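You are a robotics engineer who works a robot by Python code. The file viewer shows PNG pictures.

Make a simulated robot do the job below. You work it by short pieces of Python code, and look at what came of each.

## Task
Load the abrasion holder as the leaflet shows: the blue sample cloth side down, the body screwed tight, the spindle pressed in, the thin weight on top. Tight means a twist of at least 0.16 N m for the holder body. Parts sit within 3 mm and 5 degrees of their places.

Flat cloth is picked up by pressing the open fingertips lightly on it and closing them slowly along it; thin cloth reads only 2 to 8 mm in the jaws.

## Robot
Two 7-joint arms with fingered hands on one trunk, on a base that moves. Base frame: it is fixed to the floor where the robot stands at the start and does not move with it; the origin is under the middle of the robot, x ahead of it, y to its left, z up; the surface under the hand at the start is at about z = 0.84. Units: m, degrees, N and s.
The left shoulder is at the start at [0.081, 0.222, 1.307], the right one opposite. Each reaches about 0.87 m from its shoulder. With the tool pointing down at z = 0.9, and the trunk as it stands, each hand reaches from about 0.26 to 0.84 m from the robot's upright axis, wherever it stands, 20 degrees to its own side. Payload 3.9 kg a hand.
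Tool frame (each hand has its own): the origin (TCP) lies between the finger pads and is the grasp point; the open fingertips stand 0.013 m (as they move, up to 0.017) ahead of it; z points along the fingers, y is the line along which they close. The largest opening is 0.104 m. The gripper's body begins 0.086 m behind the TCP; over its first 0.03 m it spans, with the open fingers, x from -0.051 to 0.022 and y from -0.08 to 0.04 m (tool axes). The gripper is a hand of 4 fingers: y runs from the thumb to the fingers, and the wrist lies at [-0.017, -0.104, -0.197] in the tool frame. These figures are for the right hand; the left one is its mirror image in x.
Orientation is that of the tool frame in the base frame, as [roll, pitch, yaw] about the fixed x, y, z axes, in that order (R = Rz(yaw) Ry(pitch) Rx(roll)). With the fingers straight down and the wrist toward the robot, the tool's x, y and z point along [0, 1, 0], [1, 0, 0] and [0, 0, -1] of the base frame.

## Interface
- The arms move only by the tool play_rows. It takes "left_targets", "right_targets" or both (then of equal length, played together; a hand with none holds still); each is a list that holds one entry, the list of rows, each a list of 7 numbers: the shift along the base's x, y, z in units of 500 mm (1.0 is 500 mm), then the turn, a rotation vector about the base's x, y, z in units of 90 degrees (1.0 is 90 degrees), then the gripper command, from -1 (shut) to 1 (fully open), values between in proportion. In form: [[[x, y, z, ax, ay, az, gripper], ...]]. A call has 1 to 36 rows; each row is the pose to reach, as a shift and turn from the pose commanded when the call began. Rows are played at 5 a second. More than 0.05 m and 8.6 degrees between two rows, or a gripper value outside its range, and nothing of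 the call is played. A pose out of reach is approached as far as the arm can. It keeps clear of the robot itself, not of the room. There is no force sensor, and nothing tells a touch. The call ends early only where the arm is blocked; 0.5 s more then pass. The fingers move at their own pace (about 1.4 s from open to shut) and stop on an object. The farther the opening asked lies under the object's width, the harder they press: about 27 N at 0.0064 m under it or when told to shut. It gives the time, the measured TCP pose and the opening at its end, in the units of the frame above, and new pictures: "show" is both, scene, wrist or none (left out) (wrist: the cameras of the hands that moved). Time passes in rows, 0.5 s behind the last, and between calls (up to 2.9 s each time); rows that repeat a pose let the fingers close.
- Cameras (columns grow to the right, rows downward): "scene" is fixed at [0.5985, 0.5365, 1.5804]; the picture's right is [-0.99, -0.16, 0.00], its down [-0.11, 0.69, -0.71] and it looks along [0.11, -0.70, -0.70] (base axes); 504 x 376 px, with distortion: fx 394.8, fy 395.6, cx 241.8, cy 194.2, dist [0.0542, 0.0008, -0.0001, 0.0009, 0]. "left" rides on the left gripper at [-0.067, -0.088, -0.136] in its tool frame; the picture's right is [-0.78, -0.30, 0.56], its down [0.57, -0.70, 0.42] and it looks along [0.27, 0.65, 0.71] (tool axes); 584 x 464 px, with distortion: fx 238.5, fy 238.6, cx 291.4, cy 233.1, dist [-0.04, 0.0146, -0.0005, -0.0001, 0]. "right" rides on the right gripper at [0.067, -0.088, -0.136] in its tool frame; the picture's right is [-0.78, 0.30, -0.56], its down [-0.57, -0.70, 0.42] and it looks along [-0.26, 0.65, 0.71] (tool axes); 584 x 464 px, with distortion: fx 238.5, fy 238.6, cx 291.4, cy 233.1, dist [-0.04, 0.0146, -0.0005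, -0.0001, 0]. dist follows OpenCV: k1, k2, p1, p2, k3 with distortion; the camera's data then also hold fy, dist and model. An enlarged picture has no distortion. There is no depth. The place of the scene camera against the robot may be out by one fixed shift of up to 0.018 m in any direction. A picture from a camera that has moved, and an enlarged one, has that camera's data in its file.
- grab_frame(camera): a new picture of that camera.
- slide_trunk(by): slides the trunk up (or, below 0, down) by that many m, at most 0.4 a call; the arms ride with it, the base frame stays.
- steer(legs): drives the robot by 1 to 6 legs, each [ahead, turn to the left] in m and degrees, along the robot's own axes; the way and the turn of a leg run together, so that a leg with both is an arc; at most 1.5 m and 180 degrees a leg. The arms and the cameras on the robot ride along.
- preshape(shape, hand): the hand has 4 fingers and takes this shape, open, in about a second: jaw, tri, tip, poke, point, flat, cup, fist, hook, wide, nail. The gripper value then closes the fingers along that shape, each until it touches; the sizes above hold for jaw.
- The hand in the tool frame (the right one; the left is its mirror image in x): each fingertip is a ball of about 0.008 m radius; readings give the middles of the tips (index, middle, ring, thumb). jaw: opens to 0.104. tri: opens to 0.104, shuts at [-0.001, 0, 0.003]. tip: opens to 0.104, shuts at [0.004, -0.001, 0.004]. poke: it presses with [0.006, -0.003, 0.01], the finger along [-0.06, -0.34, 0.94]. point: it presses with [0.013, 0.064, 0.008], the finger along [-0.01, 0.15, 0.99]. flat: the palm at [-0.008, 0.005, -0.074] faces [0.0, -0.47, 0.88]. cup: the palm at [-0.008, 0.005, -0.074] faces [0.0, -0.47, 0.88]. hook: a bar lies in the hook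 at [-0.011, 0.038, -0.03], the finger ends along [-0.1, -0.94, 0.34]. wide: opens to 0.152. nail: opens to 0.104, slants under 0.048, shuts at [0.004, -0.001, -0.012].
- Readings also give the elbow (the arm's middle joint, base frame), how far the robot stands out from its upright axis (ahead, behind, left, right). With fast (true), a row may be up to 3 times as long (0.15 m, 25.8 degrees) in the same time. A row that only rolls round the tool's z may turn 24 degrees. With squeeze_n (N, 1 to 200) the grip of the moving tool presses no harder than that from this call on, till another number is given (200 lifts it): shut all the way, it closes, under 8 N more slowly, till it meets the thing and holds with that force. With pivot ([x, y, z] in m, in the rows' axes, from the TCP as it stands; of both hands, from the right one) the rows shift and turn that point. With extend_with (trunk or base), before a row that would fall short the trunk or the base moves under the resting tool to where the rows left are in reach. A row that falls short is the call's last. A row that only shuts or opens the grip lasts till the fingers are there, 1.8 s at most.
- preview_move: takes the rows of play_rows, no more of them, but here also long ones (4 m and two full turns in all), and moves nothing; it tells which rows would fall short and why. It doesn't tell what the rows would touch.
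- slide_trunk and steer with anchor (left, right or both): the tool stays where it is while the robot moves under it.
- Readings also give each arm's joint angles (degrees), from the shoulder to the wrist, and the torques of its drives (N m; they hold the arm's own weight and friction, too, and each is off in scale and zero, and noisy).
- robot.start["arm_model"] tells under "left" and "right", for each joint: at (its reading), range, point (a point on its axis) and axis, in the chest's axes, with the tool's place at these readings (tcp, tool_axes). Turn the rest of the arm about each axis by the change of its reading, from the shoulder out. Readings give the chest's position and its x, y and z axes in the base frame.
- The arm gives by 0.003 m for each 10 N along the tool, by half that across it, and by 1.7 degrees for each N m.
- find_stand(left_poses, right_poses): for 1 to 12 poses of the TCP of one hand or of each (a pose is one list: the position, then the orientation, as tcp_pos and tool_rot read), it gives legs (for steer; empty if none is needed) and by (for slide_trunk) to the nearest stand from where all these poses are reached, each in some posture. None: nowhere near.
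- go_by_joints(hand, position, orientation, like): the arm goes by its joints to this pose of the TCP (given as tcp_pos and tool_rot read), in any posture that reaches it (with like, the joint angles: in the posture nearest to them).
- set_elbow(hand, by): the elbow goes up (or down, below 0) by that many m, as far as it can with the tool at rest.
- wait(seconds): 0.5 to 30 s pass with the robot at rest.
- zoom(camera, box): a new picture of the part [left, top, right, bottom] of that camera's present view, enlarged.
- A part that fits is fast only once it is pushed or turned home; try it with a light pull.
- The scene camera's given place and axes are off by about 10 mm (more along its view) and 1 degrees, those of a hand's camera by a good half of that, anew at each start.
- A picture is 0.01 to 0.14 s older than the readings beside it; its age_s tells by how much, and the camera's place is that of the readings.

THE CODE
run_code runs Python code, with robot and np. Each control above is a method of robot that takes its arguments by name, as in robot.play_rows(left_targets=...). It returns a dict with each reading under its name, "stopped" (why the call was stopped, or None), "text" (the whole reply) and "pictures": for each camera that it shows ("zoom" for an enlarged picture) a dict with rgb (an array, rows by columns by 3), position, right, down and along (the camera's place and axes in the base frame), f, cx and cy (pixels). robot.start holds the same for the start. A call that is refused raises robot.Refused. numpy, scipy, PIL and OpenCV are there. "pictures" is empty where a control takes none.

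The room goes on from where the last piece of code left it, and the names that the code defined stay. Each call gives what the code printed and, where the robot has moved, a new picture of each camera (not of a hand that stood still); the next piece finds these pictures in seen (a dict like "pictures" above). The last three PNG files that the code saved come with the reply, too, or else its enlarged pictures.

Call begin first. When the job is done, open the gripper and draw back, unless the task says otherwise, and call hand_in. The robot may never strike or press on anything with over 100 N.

Request:
begin()

```text
The code runs in /workdir/runs/start0.
time_s: 0.0
left_tcp_pos: [0.5962, 0.115, 1.0889]
left_tool_rot: [179.9, 0.1, 89.9]
left_opening: 0.1038
left_shape: jaw
left_fingertips: [[-0.0122, 0.0591, 0.0027], [0.0113, 0.06, 0.004], [0.0352, 0.0596, 0.0006], [0.0005, -0.0606, 0.0012]]
left_joint angles: [33.9, 28.0, -30.3, 112.9, 18.7, -95.9, 45.5]
left_joint torques: [14.17, 5.45, 5.57, 4.49, -1.2, 0.5, 0.13]
left_elbow: [0.2611, 0.3278, 1.1078]
right_tcp_pos: [0.4514, -0.3425, 1.1185]
right_tool_rot: [180.0, 0.0, 90.0]
right_opening: 0.1033
right_shape: jaw
right_fingertips: [[0.0124, 0.0586, 0.0029], [-0.0111, 0.0605, 0.0035], [-0.0353, 0.0587, -0.0001], [0.0004, -0.0606, 0.0016]]
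right_joint angles: [6.8, 146.7, -34.6, 142.2, 44.9, -9.4, 90.8]
right_joint torques: [6.44, 7.6, 4.0, -5.2, -0.2, 0.05, 0.06]
right_elbow: [0.076, -0.3963, 1.5373]
trunk travel left (down, up): [-0.757, 0.183]
robot x, y, heading: [0.0014, 0.0026, -0.0]
stands out: [0.673, 0.235, 0.4, 0.47]
chest position: [0.0001, 0.0005, 1.3046]
chest axes: [[1.0, 0.0, -0.0002], [0.0, 1.0, 0.0001], [0.0002, -0.0001, 1.0]]
at 0 s; pictures: scene, right, left
```

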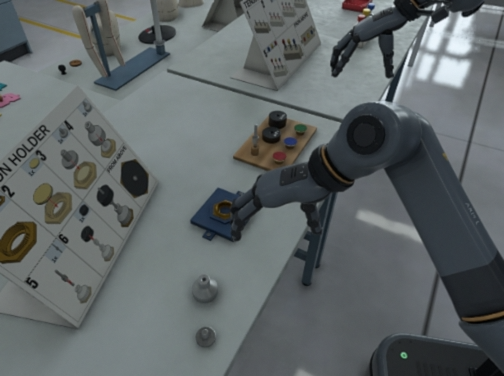

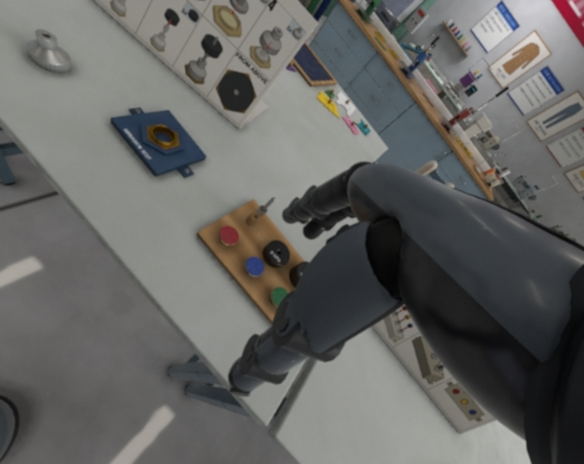

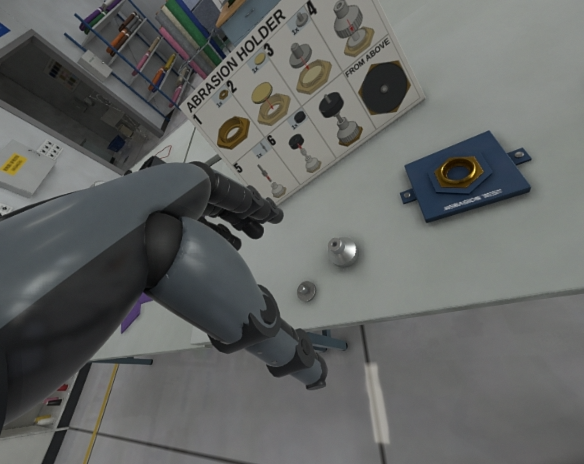

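```python
from PIL import Image
print(robot.start.keys())
def save(p,name):
    Image.fromarray(np.asarray(p['rgb']).astype(np.uint8)).save(name)
r=robot.zoom(camera='left',box=[180,0,430,200]); save(r['pictures']['zoom'],'a.png'); print(r['pictures']['zoom']['rgb'].shape)
r=robot.zoom(camera='scene',box=[0,80,170,335]); save(r['pictures']['zoom'],'b.png')
r=robot.zoom(camera='scene',box=[220,90,330,185]); save(r['pictures']['zoom'],'c.png')
print({k:v for k,v in r['pictures']['zoom'].items() if k!='rgb'})
print(robot.start['arm_model'])
```

```text
dict_keys(['stopped', 'text', 'time_s', 'left_tcp_pos', 'left_tool_rot', 'left_opening', 'left_shape', 'left_fingertips', 'left_joint angles', 'left_joint torques', 'left_elbow', 'right_tcp_pos', 'right_tool_rot', 'right_opening', 'right_shape', 'right_fingertips', 'right_joint angles', 'right_joint torques', 'right_elbow', 'trunk travel left (down, up)', 'robot x, y, heading', 'stands out', 'chest position', 'chest axes', 'pictures', 'arm_model'])
(462, 584, 3)
{'position': array([0.5985, 0.5365, 1.5804]), 'right': array([-0.9878, -0.1556,  0.    ]), 'down': array([-0.1091,  0.6924, -0.7132]), 'along': array([ 0.111 , -0.7045, -0.7009]), 'f': 1573.8, 'cx': 120.2, 'cy': 412.7, 'age_s': 0.03}
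{'left': {'at': [33.87, 27.98, -30.25, 112.9, 18.75, -95.91, 45.46], 'range': [[-66.0, 170.0], [-23.0, 147.0], [-147.0, 147.0], [2.0, 144.0], [-164.0, 164.0], [-115.0, 115.0], [-172.0, 172.0]], 'point': [[0.0698, 0.1536, 0.0001], [0.0812, 0.2221, 0.0034], [0.1288, 0.2585, -0.0594], [0.2625, 0.3259, -0.1988], [0.3406, 0.2533, -0.1611], [0.4906, 0.1322, -0.0184], [0.5236, 0.1323, -0.0624]], 'axis': [[0.0, -0.9554, -0.2955], [0.8302, -0.1647, 0.5326], [-0.5476, -0.4199, 0.7238], [-0.328, -0.688, -0.6473], [-0.496, 0.7086, -0.5018], [-0.569, -0.7018, -0.4286], [-0.6014, -0.0004, 0.799]], 'slides': [False, False, False, False, False, False, False], 'tcp': [0.5949, 0.1155, -0.215], 'tool_axes': [[-0.0007, 1.0, 0.0], [1.0, 0.0007, -0.0006], [-0.0006, 0.0, -1.0]]}, 'right': {'at': [6.78, 146.68, -34.57, 142.25, 44.93, -9.37, 90.78], 'range': [[-66.0, 170.0], [-23.0, 147.0], [-147.0, 147.0], [2.0, 144.0], [-164.0, 164.0], [-115.0, 115.0], [-172.0, 172.0]], 'point': [[0.0698, -0.1535, 0.0001], [0.0722, -0.2229, 0.0002], [0.0657, -0.2707, 0.0724], [0.0764, -0.3954, 0.2342], [0.16, -0.3981, 0.1582], [0.3463, -0.3594, 0.0123], [0.3794, -0.3594, -0.0317]], 'axis': [[0.0, -0.9553, 0.2956], [-0.993, -0.0349, -0.113], [-0.0752, -0.5506, 0.8314], [0.4883, 0.7066, 0.5122], [0.5918, 0.1632, -0.7894], [0.7987, 0.0139, 0.6016], [0.6017, 0.0004, -0.7988]], 'slides': [False, False, False, False, False, False, False], 'tcp': [0.4507, -0.3425, -0.1843], 'tool_axes': [[-0.0005, 1.0, 0.0002], [1.0, 0.0005, -0.0002], [-0.0002, 0.0002, -1.0]]}}
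at 0 s; pictures: a.png, b.png, c.png
```

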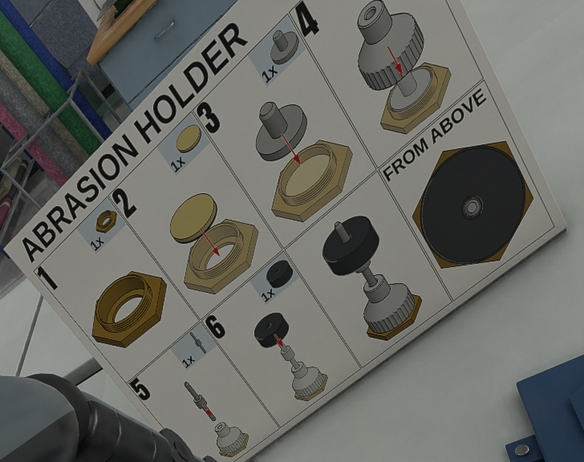

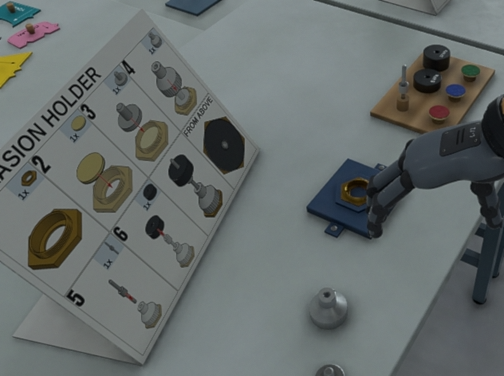

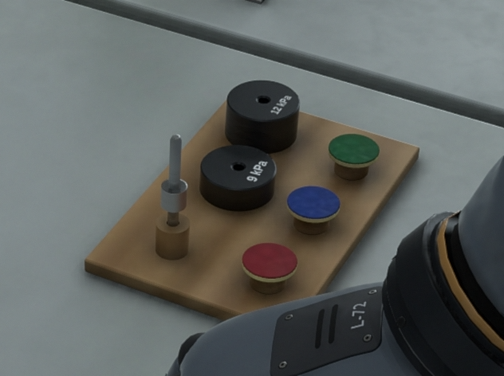

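```python
r=robot.zoom(camera='left',box=[200,50,320,150]); save(r['pictures']['zoom'],'a.png')
r=robot.zoom(camera='left',box=[280,0,400,100]); save(r['pictures']['zoom'],'b.png')
r=robot.zoom(camera='left',box=[230,90,380,205]); save(r['pictures']['zoom'],'c.png')
```

```text
at 0 s; pictures: a.png, b.png, c.png
```

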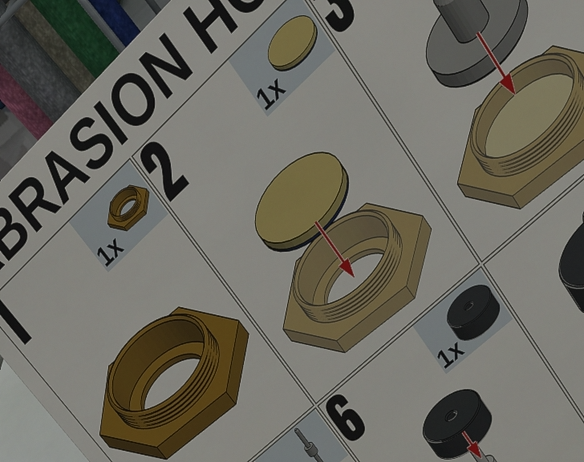

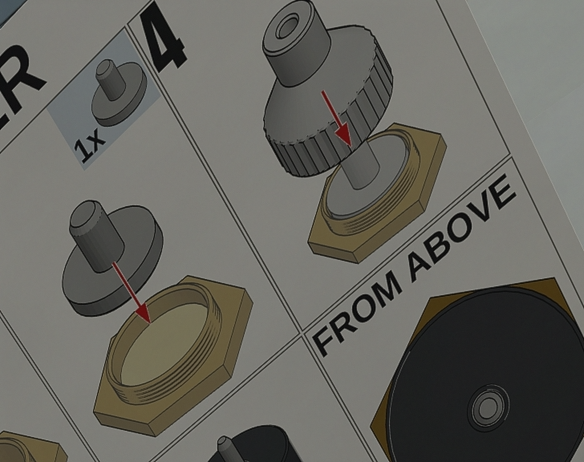

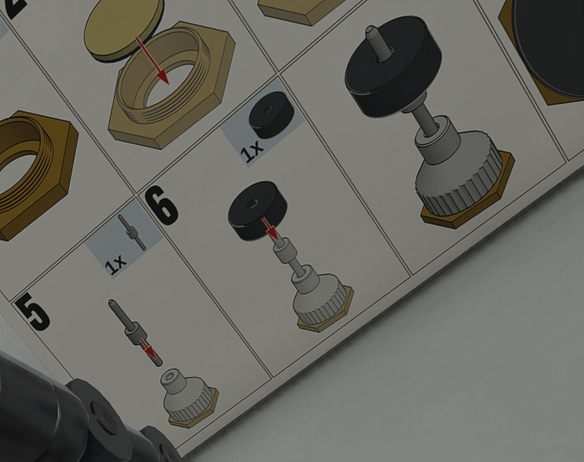

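```python
r=robot.zoom(camera='left',box=[395,120,535,230]); save(r['pictures']['zoom'],'a.png')
r=robot.zoom(camera='left',box=[280,225,380,310]); save(r['pictures']['zoom'],'b.png')
r=robot.zoom(camera='scene',box=[155,265,260,355]); save(r['pictures']['zoom'],'c.png')
```

```text
at 0 s; pictures: a.png, b.png, c.png
```

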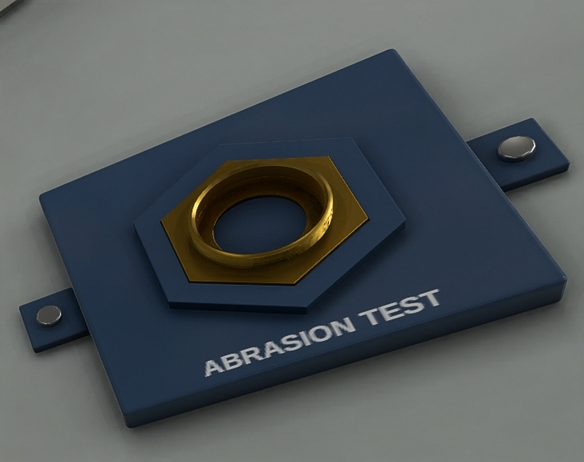

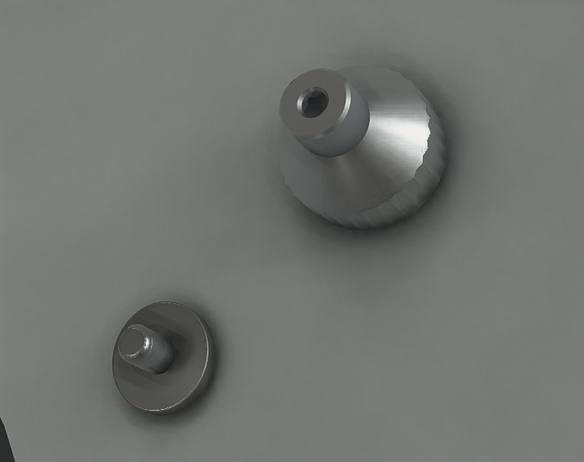

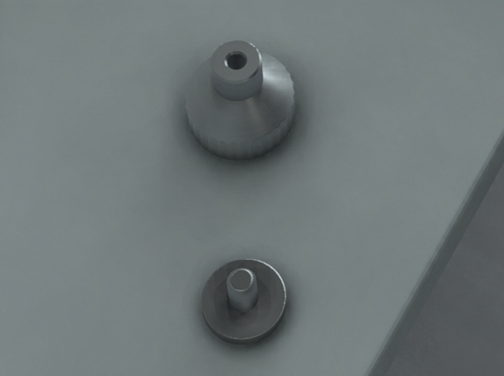

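```python
import cv2
from scipy.spatial.transform import Rotation as Rot
np.set_printoptions(precision=4,suppress=True,linewidth=160)
def ray(p,u,v):
    f=p['f']; fy=p.get('fy',f)
    if p.get('dist') is not None:
        K=np.array([[f,0,p['cx']],[0,fy,p['cy']],[0,0,1.]])
        x,y=cv2.undistortPoints(np.array([[[u,v]]],float),K,np.array(p['dist'],float))[0,0]
    else:
        x=(u-p['cx'])/f; y=(v-p['cy'])/fy
    d=np.array(p['along'])+x*np.array(p['right'])+y*np.array(p['down'])
    return np.array(p['position']),d/np.linalg.norm(d)
def onz(p,u,v,z):
    o,d=ray(p,u,v); return o+d*(z-o[2])/d[2]
def tri(*obs):
    A=np.zeros((3,3));b=np.zeros(3);rs=[]
    for p,u,v in obs:
        o,d=ray(p,u,v);M=np.eye(3)-np.outer(d,d);A+=M;b+=M@o;rs.append((o,M))
    X=np.linalg.solve(A,b)
    return X,[round(float(np.linalg.norm(M@(X-o))),4) for o,M in rs]
def proj(p,X):
    X=np.atleast_2d(X)-np.array(p['position'])
    z=X@np.array(p['along']);x=X@np.array(p['right'])/z;y=X@np.array(p['down'])/z
    if p.get('dist') is not None:
        k1,k2,p1,p2,k3=p['dist'];r2=x*x+y*y;g=1+k1*r2+k2*r2*r2+k3*r2**3
        x,y=x*g+2*p1*x*y+p2*(r2+2*x*x),y*g+p1*(r2+2*y*y)+2*p2*x*y
    return np.stack([p['f']*x+p['cx'],p.get('fy',p['f'])*y+p['cy']],-1)
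P0=robot.start['pictures']
for k in P0: print(k,{a:b for a,b in P0[k].items() if a!='rgb'})
S,L,R=P0['scene'],P0['left'],P0['right']
print('nut',tri((S,224,210),(L,458,172),(R,163,135)))
print('bodytop',tri((S,204,280),(L,336,244),(R,44,35)))
print('instop',tri((S,205,332),(L,303.5,288)))
print('blue',tri((S,290.5,142.5),(R,255,266)))
print('red',tri((S,280,156),(R,229,235)))
print('green',tri((S,299,128),(R,279,296)))
print('9kpa',tri((S,272,132),(R,276,252)))
print('spindle top',tri((S,256,124),(R,272,198)))
```

```text
scene {'position': array([0.5985, 0.5365, 1.5804]), 'right': array([-0.9878, -0.1556,  0.    ]), 'down': array([-0.1091,  0.6924, -0.7132]), 'along': array([ 0.111 , -0.7045, -0.7009]), 'f': 394.8, 'cx': 241.8, 'cy': 194.2, 'fy': 395.6, 'dist': array([ 0.0542,  0.0008, -0.0001,  0.0009,  0.    ]), 'model': 'radial', 'age_s': 0.03}
right {'position': array([ 0.3617, -0.2763,  1.256 ]), 'right': array([ 0.2979, -0.7755,  0.5565]), 'down': array([-0.7016, -0.5733, -0.4233]), 'along': array([ 0.6473, -0.2644, -0.7149]), 'f': 238.5, 'cx': 291.4, 'cy': 233.1, 'fy': 238.6, 'dist': array([-0.04  ,  0.0146, -0.0005, -0.0001,  0.    ]), 'model': 'radial', 'age_s': 0.041}
left {'position': array([0.506 , 0.0473, 1.2238]), 'right': array([-0.2958, -0.776 , -0.5571]), 'down': array([-0.7022,  0.572 , -0.4239]), 'along': array([ 0.6476,  0.2659, -0.7141]), 'f': 238.5, 'cx': 291.4, 'cy': 233.1, 'fy': 238.6, 'dist': array([-0.04  ,  0.0146, -0.0005, -0.0001,  0.    ]), 'model': 'radial', 'age_s': 0.043}
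nut (array([ 0.7284, -0.1013,  0.8747]), [0.0169, 0.0065, 0.0138])
bodytop (array([0.7272, 0.1117, 0.8985]), [0.0162, 0.0077, 0.0164])
instop (array([0.7162, 0.1995, 0.8629]), [0.0077, 0.0077])
blue (array([ 0.5933, -0.3804,  0.885 ]), [0.0127, 0.0127])
red (array([ 0.6164, -0.3101,  0.8883]), [0.0137, 0.0137])
green (array([ 0.5708, -0.4488,  0.8865]), [0.0162, 0.0162])
9kpa (array([ 0.6477, -0.4078,  0.8907]), [0.0172, 0.0172])
spindle top (array([ 0.6884, -0.3341,  0.9633]), [0.0168, 0.0168])
at 0 s; pictures: none, as the robot has not moved
```

```python
for u,v in [(200,345),(300,330),(450,310),(580,290)]: print('L edge',onz(L,u,v,0.84))
for u,v in [(232,375),(280,285),(330,190),(400,70)]: print('S edge',onz(S,u,v,0.84))
for u,v in [(0,120),(150,305),(270,435)]: print('R edge',onz(R,u,v,0.84))
print('foot',onz(S,306,284,0),onz(R,170,370,0),onz(R,240,410,0),onz(L,345,345,0))
print('base',onz(S,375,360,0.25),onz(S,400,335,0.25))
print('leaflet',onz(L,425,98,0.84),onz(S,78,327,0.84),onz(S,157,185,0.84),onz(R,242,128,0.84))
print(robot.start['text'])
r=robot.zoom(camera='scene',box=[252,188,504,376]); save(r['pictures']['zoom'],'a.png')
```

```text
L edge [0.7412 0.5079 0.84  ]
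L edge [0.6539 0.2467 0.84  ]
L edge [0.5735 0.0249 0.84  ]
L edge [ 0.5332 -0.0946  0.84  ]
S edge [0.6608 0.256  0.84  ]
S edge [0.5907 0.0557 0.84  ]
S edge [ 0.4834 -0.2606  0.84  ]
S edge [ 0.2204 -0.9748  0.84  ]
R edge [0.5736 0.0631 0.84  ]
R edge [ 0.4509 -0.2668  0.84  ]
R edge [ 0.3662 -0.5297  0.84  ]
foot [ 0.4637 -0.5143  0.    ] [ 0.4439 -0.4745  0.    ] [ 0.4169 -0.849   0.    ] [0.7968 0.4712 0.    ]
base [ 0.2484 -0.0924  0.25  ] [ 0.1554 -0.1956  0.25  ]
leaflet [ 0.9366 -0.2     0.84  ] [0.9772 0.2112 0.84  ] [ 0.9504 -0.207   0.84  ] [ 0.9417 -0.1779  0.84  ]
time_s: 0.0
left_tcp_pos: [0.5962, 0.115, 1.0889]
left_tool_rot: [179.9, 0.1, 89.9]
left_opening: 0.1038
left_shape: jaw
left_fingertips: [[-0.0122, 0.0591, 0.0027], [0.0113, 0.06, 0.004], [0.0352, 0.0596, 0.0006], [0.0005, -0.0606, 0.0012]]
left_joint angles: [33.9, 28.0, -30.3, 112.9, 18.7, -95.9, 45.5]
left_joint torques: [14.17, 5.45, 5.57, 4.49, -1.2, 0.5, 0.13]
left_elbow: [0.2611, 0.3278, 1.1078]
right_tcp_pos: [0.4514, -0.3425, 1.1185]
right_tool_rot: [180.0, 0.0, 90.0]
right_opening: 0.1033
right_shape: jaw
right_fingertips: [[0.0124, 0.0586, 0.0029], [-0.0111, 0.0605, 0.0035], [-0.0353, 0.0587, -0.0001], [0.0004, -0.0606, 0.0016]]
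right_joint angles: [6.8, 146.7, -34.6, 142.2, 44.9, -9.4, 90.8]
right_joint torques: [6.44, 7.6, 4.0, -5.2, -0.2, 0.05, 0.06]
right_elbow: [0.076, -0.3963, 1.5373]
trunk travel left (down, up): [-0.757, 0.183]
robot x, y, heading: [0.0014, 0.0026, -0.0]
stands out: [0.673, 0.235, 0.4, 0.47]
chest position: [0.0001, 0.0005, 1.3046]
chest axes: [[1.0, 0.0, -0.0002], [0.0, 1.0, 0.0001], [0.0002, -0.0001, 1.0]]
at 0 s; pictures: a.png
```

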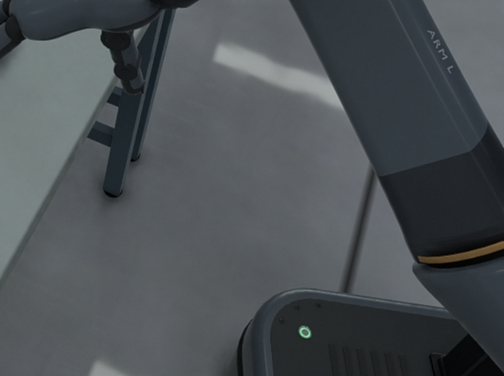

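```python
r=robot.steer(legs=[[0,-10],[0.13,0]])
print(r['text'])
r2=robot.wait(seconds=0.5); print(r2['text'])
for h in ['left','right']:
    p=robot.grab_frame(camera=h)['pictures'][h]; print(h,p['position'],p['along'])
```

```text
time_s: 2.1
left_tcp_pos: [0.7298, -0.0114, 1.0903]
left_tool_rot: [179.8, 0.0, 80.1]
left_opening: 0.1038
left_shape: jaw
left_fingertips: [[-0.0122, 0.0591, 0.0027], [0.0113, 0.06, 0.004], [0.0352, 0.0596, 0.0006], [0.0005, -0.0606, 0.0012]]
left_joint angles: [33.9, 28.0, -30.2, 112.9, 18.7, -95.9, 45.4]
left_joint torques: [14.03, 6.27, 5.14, 4.71, -1.24, 0.66, 0.19]
left_elbow: [0.438, 0.2545, 1.1058]
right_tcp_pos: [0.5092, -0.4384, 1.1206]
right_tool_rot: [179.9, 0.0, 80.1]
right_opening: 0.1035
right_shape: jaw
right_fingertips: [[0.0124, 0.0586, 0.0029], [-0.0111, 0.0605, 0.0035], [-0.035, 0.0597, 0.0], [0.0004, -0.0606, 0.0016]]
right_joint angles: [6.7, 146.7, -34.4, 142.2, 45.0, -9.4, 90.8]
right_joint torques: [6.66, 7.09, 3.91, -5.08, -0.29, -0.04, 0.07]
right_elbow: [0.1319, -0.4241, 1.5399]
trunk travel left (down, up): [-0.757, 0.183]
robot x, y, heading: [0.124, -0.0221, -9.9]
stands out: [0.669, 0.243, 0.4, 0.471]
chest position: [0.123, -0.0219, 1.3038]
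chest axes: [[0.985, -0.1726, 0.0029], [0.1726, 0.985, 0.0005], [-0.003, 0.0, 1.0]]
time_s: 2.6
left_tcp_pos: [0.7319, -0.0104, 1.0887]
left_tool_rot: [179.9, 0.0, 80.1]
left_opening: 0.1038
left_shape: jaw
left_fingertips: [[-0.0122, 0.0591, 0.0027], [0.0113, 0.06, 0.004], [0.0352, 0.0596, 0.0006], [0.0005, -0.0606, 0.0012]]
left_joint angles: [33.9, 28.0, -30.2, 112.9, 18.8, -95.9, 45.4]
left_joint torques: [14.6, 5.79, 5.69, 4.62, -1.22, 0.59, 0.13]
left_elbow: [0.438, 0.2545, 1.1058]
right_tcp_pos: [0.5105, -0.4358, 1.1196]
right_tool_rot: [-180.0, 0.0, 80.1]
right_opening: 0.1035
right_shape: jaw
right_fingertips: [[0.0124, 0.0586, 0.0029], [-0.0111, 0.0605, 0.0035], [-0.035, 0.0597, 0.0], [0.0004, -0.0606, 0.0016]]
right_joint angles: [6.7, 146.7, -34.4, 142.2, 45.0, -9.4, 90.8]
right_joint torques: [6.86, 7.47, 3.74, -5.15, -0.3, -0.04, 0.06]
right_elbow: [0.1319, -0.4241, 1.5399]
trunk travel left (down, up): [-0.757, 0.183]
robot x, y, heading: [0.1241, -0.0222, -9.9]
stands out: [0.671, 0.243, 0.4, 0.47]
chest position: [0.1257, -0.0212, 1.304]
chest axes: [[0.985, -0.1725, 0.0009], [0.1725, 0.985, 0.0002], [-0.0009, 0.0, 1.0]]
left [ 0.6331 -0.0619  1.2263] [ 0.6838  0.1488 -0.7142]
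right [ 0.4353 -0.3557  1.2562] [ 0.5941 -0.3725 -0.713 ]
at 3 s; pictures: scene, right, left
```

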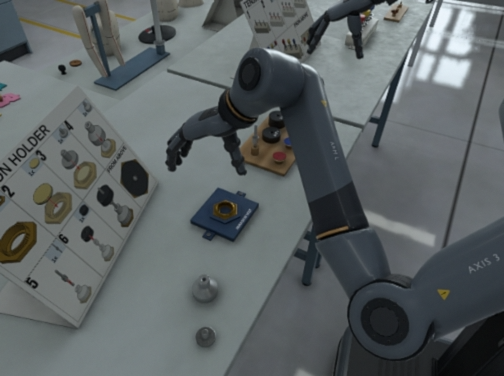

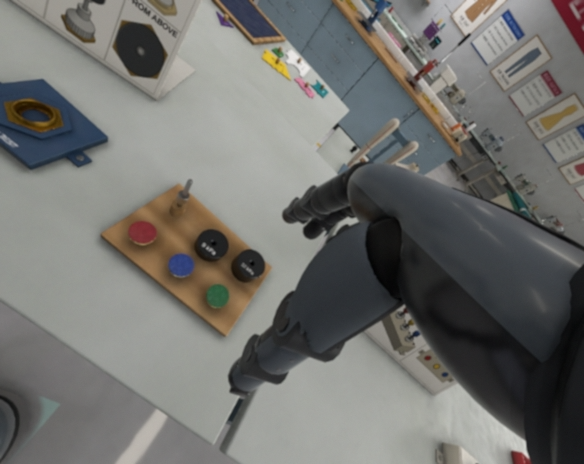

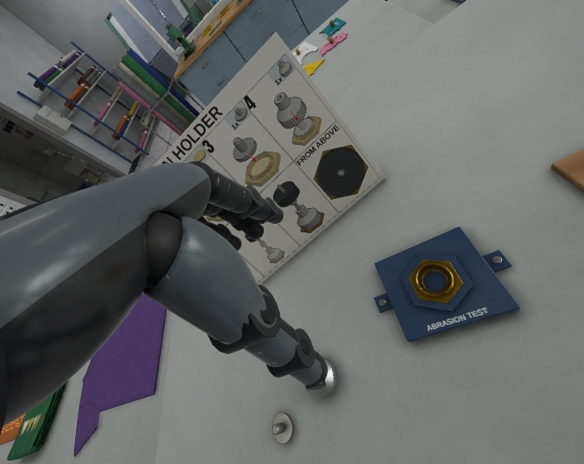

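```python
def Rof(rpy): return Rot.from_euler('xyz',rpy,degrees=True).as_matrix()
def camR(p): return np.stack([p['right'],p['down'],p['along']],1)
for i in range(4):
    r=robot.wait(seconds=0.5)
    for h in ['left','right']:
        g=robot.grab_frame(camera=h); p=g['pictures'][h]
        Rt=Rof(r[h+'_tool_rot'])
        print(h,r[h+'_tcp_pos'],r[h+'_tool_rot'],p['position'],Rt.T@(p['position']-r[h+'_tcp_pos']),p['along'],r['chest position'])
print(g.keys()); print(g['text'])
```

```text
left [0.7322, -0.01, 1.0886] [-179.9, 0.1, 80.1] [ 0.6339 -0.0629  1.225 ] [-0.0693 -0.088  -0.1361] [ 0.6836  0.1497 -0.7144] [0.1262, -0.023, 1.3035]
right [0.5124, -0.4367, 1.1196] [-180.0, 0.0, 80.1] [ 0.436  -0.356   1.2575] [ 0.0664 -0.0891 -0.1379] [ 0.5933 -0.3719 -0.7139] [0.1262, -0.023, 1.3035]
left [0.7324, -0.0101, 1.0884] [-179.9, 0.1, 80.1] [ 0.6341 -0.0629  1.2249] [-0.0692 -0.088  -0.1362] [ 0.6835  0.1497 -0.7144] [0.1264, -0.0231, 1.3035]
right [0.5125, -0.4367, 1.1194] [-180.0, 0.0, 80.1] [ 0.4362 -0.3561  1.2574] [ 0.0663 -0.089  -0.138 ] [ 0.5931 -0.372  -0.714 ] [0.1264, -0.0231, 1.3035]
left [0.7323, -0.0101, 1.0885] [-179.9, 0.1, 80.1] [ 0.634  -0.0629  1.2249] [-0.0692 -0.088  -0.1361] [ 0.6835  0.1497 -0.7144] [0.1264, -0.0231, 1.3035]
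right [0.5125, -0.4368, 1.1195] [-180.0, 0.0, 80.1] [ 0.4361 -0.3561  1.2574] [ 0.0664 -0.0891 -0.1379] [ 0.5931 -0.3721 -0.714 ] [0.1264, -0.0231, 1.3035]
left [0.7323, -0.0101, 1.0885] [-179.9, 0.1, 80.1] [ 0.6339 -0.0629  1.2249] [-0.0692 -0.0881 -0.1361] [ 0.6836  0.1497 -0.7143] [0.1263, -0.0231, 1.3035]
right [0.5124, -0.4368, 1.1195] [-180.0, 0.0, 80.1] [ 0.436  -0.3561  1.2574] [ 0.0664 -0.0891 -0.1379] [ 0.5932 -0.3721 -0.7139] [0.1263, -0.0231, 1.3035]
dict_keys(['stopped', 'text', 'taken', 'pictures'])
taken
at 5 s; pictures: scene
```

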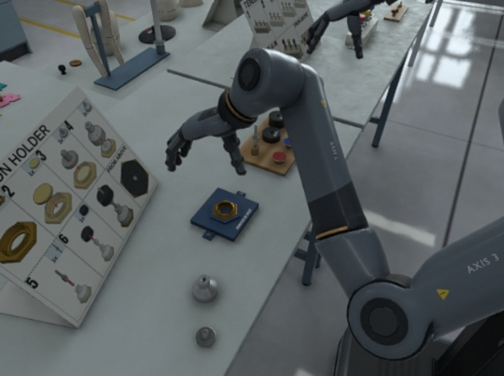

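```python
import time
LAST=r
CMD={h:[np.array(r[h+'_tcp_pos'],float),Rof([180,0,80.1])] for h in ['left','right']}
GR={'left':1.0,'right':1.0}
LOG=[]
def Rdown(yaw=0): # fingers down; yaw 0 = wrist toward -x
    return Rof([180,0,90+yaw])
def rv(ax,deg): 
    ax=np.array(ax,float); return Rot.from_rotvec(ax/np.linalg.norm(ax)*np.radians(deg)).as_matrix()
def rpy(R): return Rot.from_matrix(R).as_euler('xyz',degrees=True)
def report(h,r):
    e=np.array(r[h+'_tcp_pos'])-CMD[h][0]
    a=np.degrees(Rot.from_matrix(Rof(r[h+'_tool_rot'])@CMD[h][1].T).as_rotvec())
    print(h,'t',r['time_s'],'pos',np.array(r[h+'_tcp_pos']),'err mm',np.round(e*1000,1),'deg',np.round(a,1),'open',r[h+'_opening'],'J',r[h+'_joint angles'],'stop',r['stopped'])
def mkrows(h,way,step=0.03,astep=7,hold=0):
    p0,R0=CMD[h]; pc,Rc,gc=p0,R0,GR[h]; rows=[]
    for w in way:
        p=pc if w[0] is None else np.array(w[0],float); Rn=Rc if w[1] is None else w[1]; g=gc if len(w)<3 or w[2] is None else w[2]
        dv=Rot.from_matrix(Rn@Rc.T).as_rotvec()
        n=max(1,int(np.ceil(max(np.linalg.norm(p-pc)/step,np.degrees(np.linalg.norm(dv))/astep)-1e-6)))
        for i in range(1,n+1):
            s=i/n; rows.append((pc+s*(p-pc),Rot.from_rotvec(dv*s).as_matrix()@Rc,g))
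        pc,Rc,gc=p,Rn,g
    rows+= [rows[-1]]*hold
    return rows
def enc(h,rows):
    p0,R0=CMD[h]
    return [[*map(float,(p-p0)/0.5),*map(float,np.degrees(Rot.from_matrix(R@R0.T).as_rotvec())/90),float(g)] for p,R,g in rows]
def play(h,rows,quiet=False,**kw):
    global LAST
    while rows:
        n=0
        for p,R,g in rows[:36]:
            if np.degrees(np.linalg.norm(Rot.from_matrix(R@CMD[h][1].T).as_rotvec()))>165: break
            n+=1
        ch,rows=rows[:n],rows[n:]
        r=robot.play_rows(**{h+'_targets':[enc(h,ch)]},**kw); LAST=r
        CMD[h]=[ch[-1][0].copy(),ch[-1][1].copy()]; GR[h]=ch[-1][2]
        LOG.append((h,CMD[h][0].copy(),CMD[h][1].copy(),{k:v for k,v in r.items() if k not in('pictures',)}))
        extra=[l for l in r['text'].split('\n') if not any(l.startswith(s) for s in ('time_s','left_','right_','trunk travel','robot x','stands out','chest '))]
        if extra: print('MSG',extra)
        if r['stopped']:
            report(h,r); raise RuntimeError('stopped: '+str(r['stopped']))
    if not quiet: report(h,r)
    return r
def move(h,pos=None,R=None,grip=None,step=0.03,astep=7,hold=0,**kw):
    return play(h,mkrows(h,[(pos,R,grip)],step,astep,hold),**kw)
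def prev(h,way):
    rows=mkrows(h,way,0.045,8)
    if len(rows)>36: rows=mkrows(h,way,0.1,20)
    r=robot.preview_move(**{h+'_targets':[enc(h,rows)]}); print(r['text']); return r
def hires(cam,box=None,z=3):
    W,H=(504,376) if cam=='scene' else (584,464)
    if box is None: box=[0,0,W,H]
    tw,th=W/z,H/z
    nx=max(1,int(np.ceil((box[2]-box[0])/(tw*0.92)-0.08)));ny=max(1,int(np.ceil((box[3]-box[1])/(th*0.92)-0.08)))
    T=[]
    for j in range(ny):
        for i in range(nx):
            x=box[0]+((box[2]-box[0]-tw)*i/(nx-1) if nx>1 else (box[2]-box[0]-tw)/2); y=box[1]+((box[3]-box[1]-th)*j/(ny-1) if ny>1 else (box[3]-box[1]-th)/2)
            x=int(round(min(max(x,0),W-tw)));y=int(round(min(max(y,0),H-th)))
            T.append(robot.zoom(camera=cam,box=[x,y,int(x+tw),int(y+th)])['pictures']['zoom'])
    return T
t=time.time(); T=hires('left',[290,100,584,400],3); print(time.time()-t,len(T))
for p in T: print(p['rgb'].shape,{k:v for k,v in p.items() if k!='rgb'})
```

```text
9.002166032791138 6
(462, 584, 3) {'position': array([ 0.6339, -0.0629,  1.2249]), 'right': array([-0.4255, -0.7135, -0.5567]), 'down': array([-0.593 ,  0.6844, -0.4241]), 'along': array([ 0.6836,  0.1497, -0.7143]), 'f': 698.6, 'cx': 4.6, 'cy': 399.3, 'age_s': 0.027}
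(462, 584, 3) {'position': array([ 0.6339, -0.0629,  1.2249]), 'right': array([-0.4255, -0.7135, -0.5567]), 'down': array([-0.593 ,  0.6844, -0.4241]), 'along': array([ 0.6836,  0.1497, -0.7143]), 'f': 691.3, 'cx': -285.0, 'cy': 397.1, 'age_s': 0.027}
(462, 584, 3) {'position': array([ 0.6339, -0.0629,  1.2249]), 'right': array([-0.4255, -0.7135, -0.5567]), 'down': array([-0.593 ,  0.6844, -0.4241]), 'along': array([ 0.6836,  0.1497, -0.7143]), 'f': 699.3, 'cx': 4.6, 'cy': 179.6, 'age_s': 0.027}
(462, 584, 3) {'position': array([ 0.6339, -0.0629,  1.2249]), 'right': array([-0.4255, -0.7135, -0.5567]), 'down': array([-0.593 ,  0.6844, -0.4241]), 'along': array([ 0.6836,  0.1497, -0.7143]), 'f': 691.0, 'cx': -284.7, 'cy': 180.2, 'age_s': 0.027}
(462, 584, 3) {'position': array([ 0.6339, -0.0629,  1.2249]), 'right': array([-0.4255, -0.7135, -0.5567]), 'down': array([-0.593 ,  0.6844, -0.4241]), 'along': array([ 0.6836,  0.1497, -0.7143]), 'f': 693.7, 'cx': 5.8, 'cy': -34.6, 'age_s': 0.027}
(462, 584, 3) {'position': array([ 0.6339, -0.0629,  1.2249]), 'right': array([-0.4255, -0.7135, -0.5567]), 'down': array([-0.593 ,  0.6844, -0.4241]), 'along': array([ 0.6836,  0.1497, -0.7143]), 'f': 691.0, 'cx': -284.7, 'cy': -33.8, 'age_s': 0.027}
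at 5 s; pictures: 033_zoom.png, 034_zoom.png, 035_zoom.png
```

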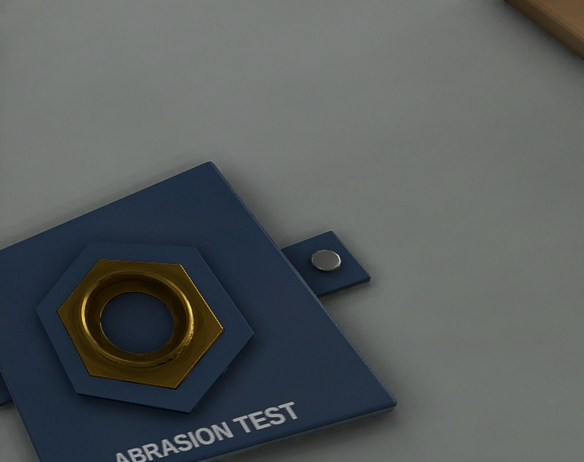

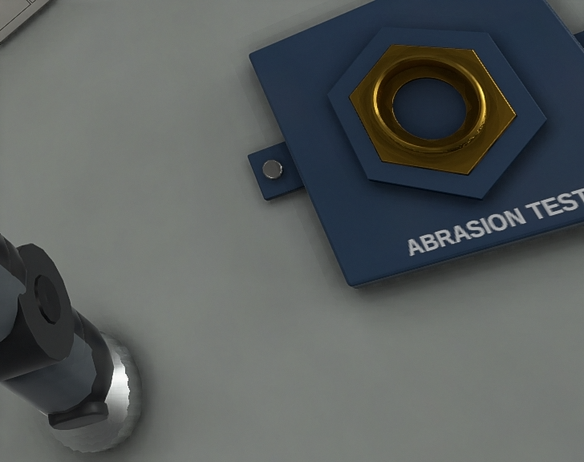

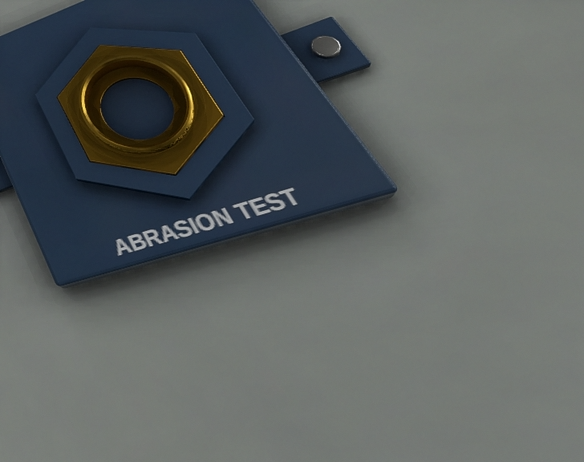

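```python
VIEWS=[]
def look(cam,X,size=0.1,tag='',store=True,minw=None):
    g=robot.grab_frame(camera=cam)['pictures'][cam]
    W,H=(504,376) if cam=='scene' else (584,464)
    uv=proj(g,X)[0]; d=np.linalg.norm(np.array(X)-g['position'])
    # pixel size of the target
    o=np.array(g['position']); n=(np.array(X)-o)/d
    a=np.cross(n,g['down']);a/=np.linalg.norm(a);b=np.cross(n,a)
    q=proj(g,[np.array(X)+size/2*(np.cos(t)*a+np.sin(t)*b) for t in np.linspace(0,6.28,12)])
    hh=max((q[:,1].max()-q[:,1].min()),(q[:,0].max()-q[:,0].min())*H/W,minw or H/6.5); hh=min(hh,H); ww=hh*W/H
    x=min(max(uv[0]-ww/2,0),W-ww);y=min(max(uv[1]-hh/2,0),H-hh)
    p=dict(robot.zoom(camera=cam,box=[int(x),int(y),int(x+ww),int(y+hh)])['pictures']['zoom'])
    p['cam']=cam;p['tag']=tag;p['t']=LAST['time_s']
    if cam!='scene':
        p['tcp']=np.array(LAST[cam+'_tcp_pos']);p['rot']=Rof(LAST[cam+'_tool_rot']);p['cmd']=(CMD[cam][0].copy(),CMD[cam][1].copy())
    p['state']={k:v for k,v in LAST.items() if k not in('pictures','text')}
    if store: p['id']=len(VIEWS); VIEWS.append(p)
    return p
def sheet(ps,name,cols=3,sc=1.0):
    ims=[np.asarray(p['rgb'] if isinstance(p,dict) else p).astype(np.uint8) for p in ps]
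    h=max(i.shape[0] for i in ims);w=max(i.shape[1] for i in ims);rows=-(-len(ims)//cols)
    out=np.zeros((rows*h,min(cols,len(ims))*w,3),np.uint8)
    for k,i in enumerate(ims): out[(k//cols)*h:(k//cols)*h+i.shape[0],(k%cols)*w:(k%cols)*w+i.shape[1]]=i
    if sc!=1: out=cv2.resize(out,None,fx=sc,fy=sc,interpolation=cv2.INTER_AREA if sc<1 else cv2.INTER_CUBIC)
    Image.fromarray(out).save(name)
NUT=np.array([0.725,-0.10,0.865])
def viewpose(h,X,yaw,tx=0,ty=0,off=(0.03,0,0.12)):
    R=Rdown(yaw)@rv([1,0,0],tx)@rv([0,1,0],ty)
    o=np.array(off,float)
    if h=='left': o[0]*=-1
    return np.array(X)-R@o,R
LP=[viewpose('left',NUT,*a) for a in [(-10,0,0),(-45,0,0),(-85,0,0),(-120,0,0),(-60,-30,0),(-30,-30,20),(-30,0,-25),(25,0,0)]]
for p,R in LP:
    print(p,R[:,2]); prev('left',[(p,R)])
```

```text
[ 0.7302 -0.0705  0.985 ] [ 0. -0. -1.]
every row is in reach
left fingertips at the last pose, as now bent (base frame): [[0.786, -0.094, 0.982], [0.791, -0.071, 0.981], [0.795, -0.048, 0.985], [0.671, -0.061, 0.984]]
[ 0.7462 -0.0788  0.985 ] [ 0. -0. -1.]
every row is in reach
left fingertips at the last pose, as now bent (base frame): [[0.779, -0.13, 0.982], [0.796, -0.115, 0.981], [0.813, -0.098, 0.985], [0.704, -0.038, 0.984]]
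[ 0.7549 -0.0974  0.985 ] [ 0. -0. -1.]
every row is in reach
left fingertips at the last pose, as now bent (base frame): [[0.748, -0.158, 0.982], [0.771, -0.157, 0.981], [0.795, -0.155, 0.985], [0.75, -0.039, 0.984]]
[ 0.751 -0.115  0.985] [-0. -0. -1.]
every row is in reach
left fingertips at the last pose, as now bent (base frame): [[0.711, -0.161, 0.982], [0.731, -0.174, 0.981], [0.751, -0.186, 0.985], [0.781, -0.064, 0.984]]
[ 0.721  -0.033   0.9689] [ 0.25  -0.433 -0.866]
every row is in reach
left fingertips at the last pose, as now bent (base frame): [[0.737, -0.086, 0.996], [0.758, -0.075, 0.996], [0.777, -0.062, 0.999], [0.695, 0.01, 0.939]]
[ 0.6653 -0.0804  0.9715] [ 0.5779  0.0613 -0.8138]
every row is in reach
left fingertips at the last pose, as now bent (base frame): [[0.707, -0.118, 0.995], [0.716, -0.097, 1.002], [0.722, -0.076, 1.012], [0.621, -0.056, 0.941]]
[ 0.764  -0.0325  0.9611] [-0.2113 -0.366  -0.9063]
every row is in reach
left fingertips at the last pose, as now bent (base frame): [[0.809, -0.074, 0.964], [0.82, -0.057, 0.953], [0.832, -0.036, 0.947], [0.712, -0.004, 0.961]]
[ 0.7123 -0.0728  0.985 ] [ 0.  0. -1.]
every row is in reach
left fingertips at the last pose, as now bent (base frame): [[0.771, -0.06, 0.982], [0.762, -0.039, 0.981], [0.752, -0.017, 0.985], [0.658, -0.099, 0.984]]
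at 5 s; pictures: scene
```

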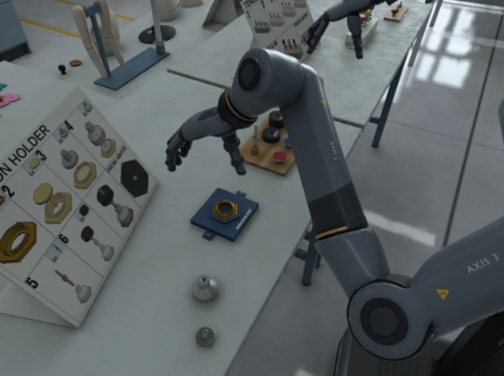

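```python
ps=[look('left',NUT,0.19,'fix')]
for p,R in LP[:4]:
    move('left',p,R,hold=2)
    ps.append(look('left',NUT,0.17,'fix'))
sheet(ps,'a.png',3)
```

```text
MSG ["left joints allow a turn about the tool's z of: [150.0, -70.0]"]
left t 6.1 pos [ 0.7297 -0.0701  0.9866] err mm [-0.5  0.4  1.6] deg [-0.1  0.   0.1] open 0.1038 J [31.0, 21.6, -41.3, 100.8, 8.7, -83.5, 51.6] stop None
MSG ["left joints allow a turn about the tool's z of: [100.0, -120.0]"]
left t 7.5 pos [ 0.7475 -0.0796  0.986 ] err mm [ 1.3 -0.8  1. ] deg [-0.1 -0.1 -0.2] open 0.1038 J [35.7, 29.7, -39.4, 97.9, 37.0, -67.6, 15.8] stop None
MSG ["left joints allow a turn about the tool's z of: [50.0, -170.0]"]
left t 9.2 pos [ 0.755  -0.0985  0.9862] err mm [ 0.1 -1.1  1.2] deg [ 0.1  0.1 -0.1] open 0.1038 J [48.3, 28.6, -39.1, 80.3, 72.1, -70.1, -34.3] stop None
MSG ["left joints allow a turn about the tool's z of: [10.0, -200.0]"]
left t 10.9 pos [ 0.7501 -0.1156  0.9852] err mm [-0.9 -0.6  0.2] deg [-0.3 -0.1 -0.1] open 0.1038 J [62.7, 18.1, -40.0, 52.6, 87.4, -86.1, -75.7] stop None
at 11 s; pictures: scene, left, a.png
```

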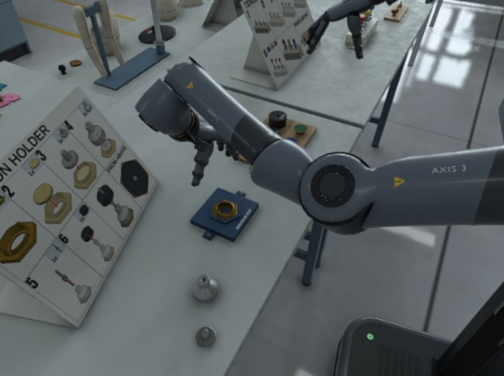

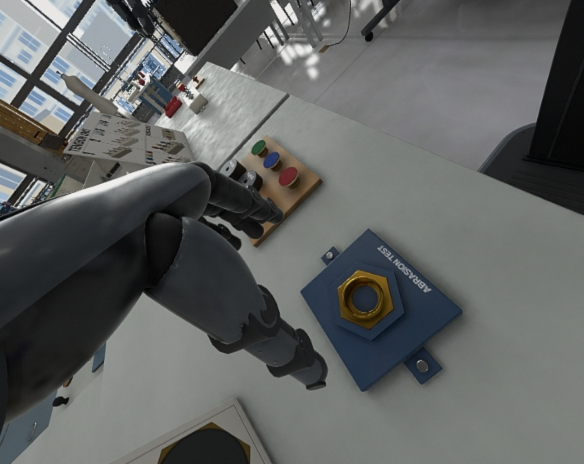

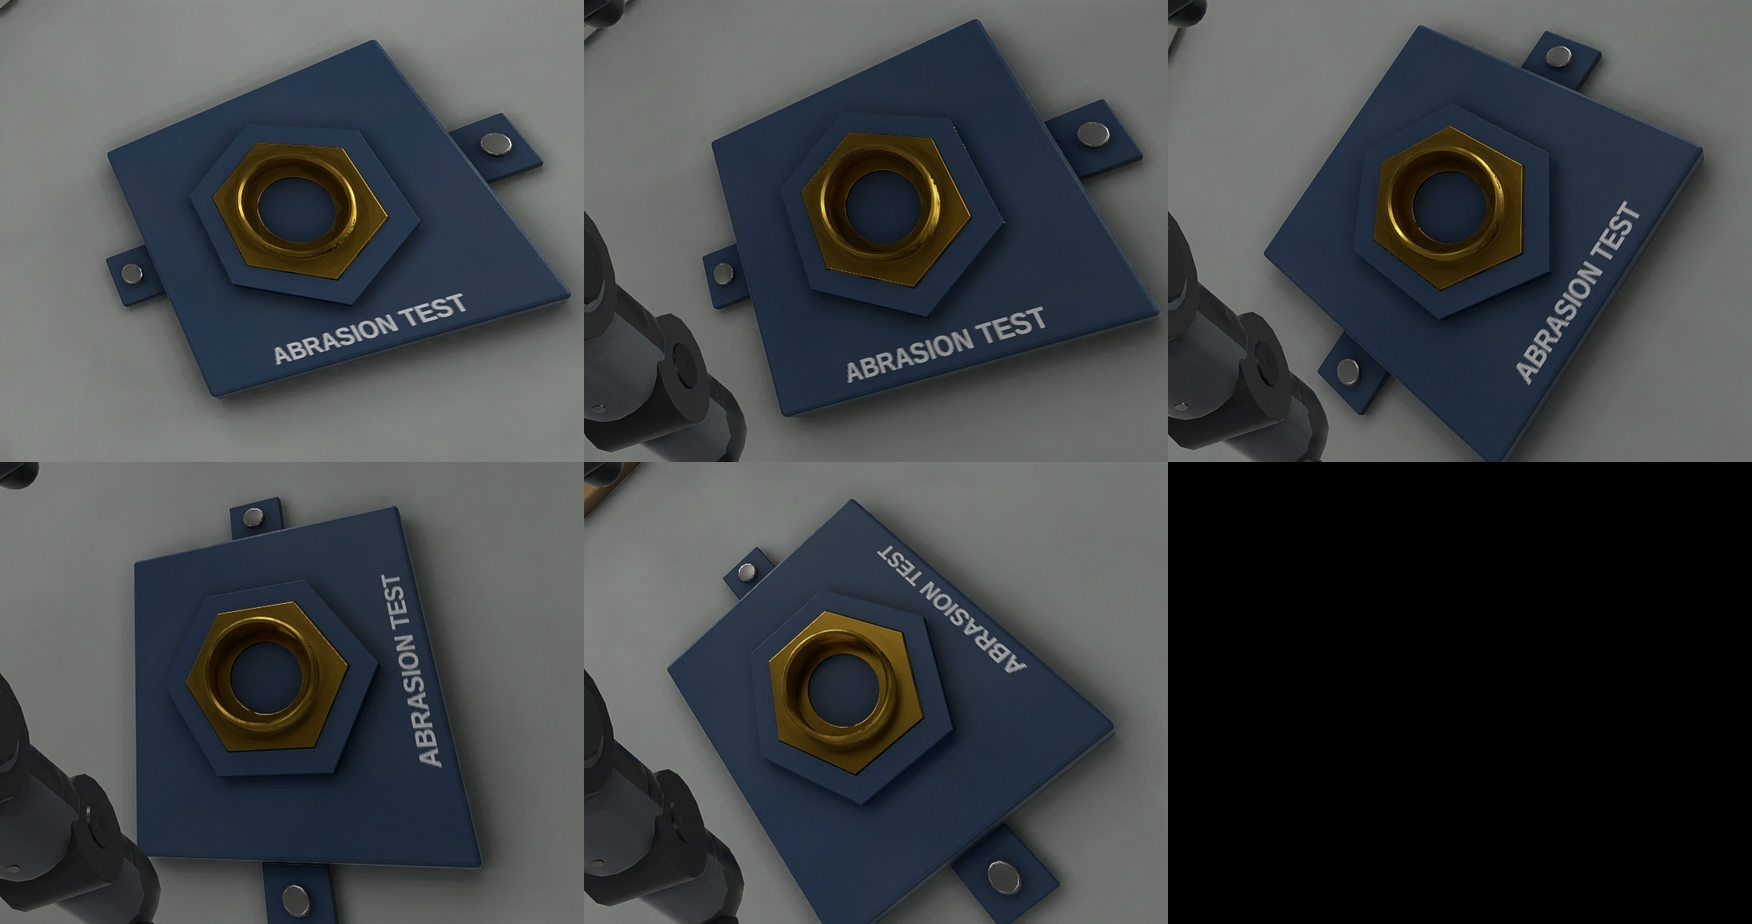

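```python
TRAY=np.array([0.625,-0.38,0.87]); BODY=np.array([0.722,0.11,0.87]); INS=np.array([0.715,0.20,0.85])
ps=[look('left',TRAY,0.24,'tray')]
for i,(p,R) in enumerate(LP[4:]):
    move('left',p,R,hold=2)
    ps.append(look('left',NUT,0.17,'fix'))
    if i==0: ps.append(look('left',TRAY,0.24,'tray'))
sheet(ps,'a.png',3)
```

```text
MSG ["left joints allow a turn about the tool's z of: [290.0, -60.0]"]
left t 13.5 pos [ 0.7221 -0.035   0.9695] err mm [ 1.1 -2.   0.6] deg [-0.  -0.1 -0. ] open 0.1038 J [10.4, 34.3, -23.1, 108.9, 62.1, -38.5, -27.3] stop None
MSG ["left joints allow a turn about the tool's z of: [300.0, 0.0]"]
left t 15.7 pos [ 0.6645 -0.081   0.9728] err mm [-0.8 -0.6  1.3] deg [-0.  -0.  -0.1] open 0.1038 J [-11.3, -4.4, -36.1, 105.9, -51.3, -39.9, 25.9] stop None
MSG ["left joints allow a turn about the tool's z of: [80.0, -130.0]"]
left t 17.9 pos [ 0.7641 -0.034   0.962 ] err mm [ 0.1 -1.5  0.9] deg [ 0.  -0.3 -0.1] open 0.1038 J [25.0, 17.1, -13.9, 90.7, 43.5, -70.1, 10.1] stop None
MSG ["left joints allow a turn about the tool's z of: [240.0, -30.0]"]
left t 20.3 pos [ 0.7123 -0.0743  0.985 ] err mm [-0.  -1.5  0. ] deg [-0.1  0.  -0. ] open 0.1038 J [34.4, 11.9, -44.9, 92.9, -4.2, -103.6, 82.4] stop None
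at 20 s; pictures: scene, left, a.png
```

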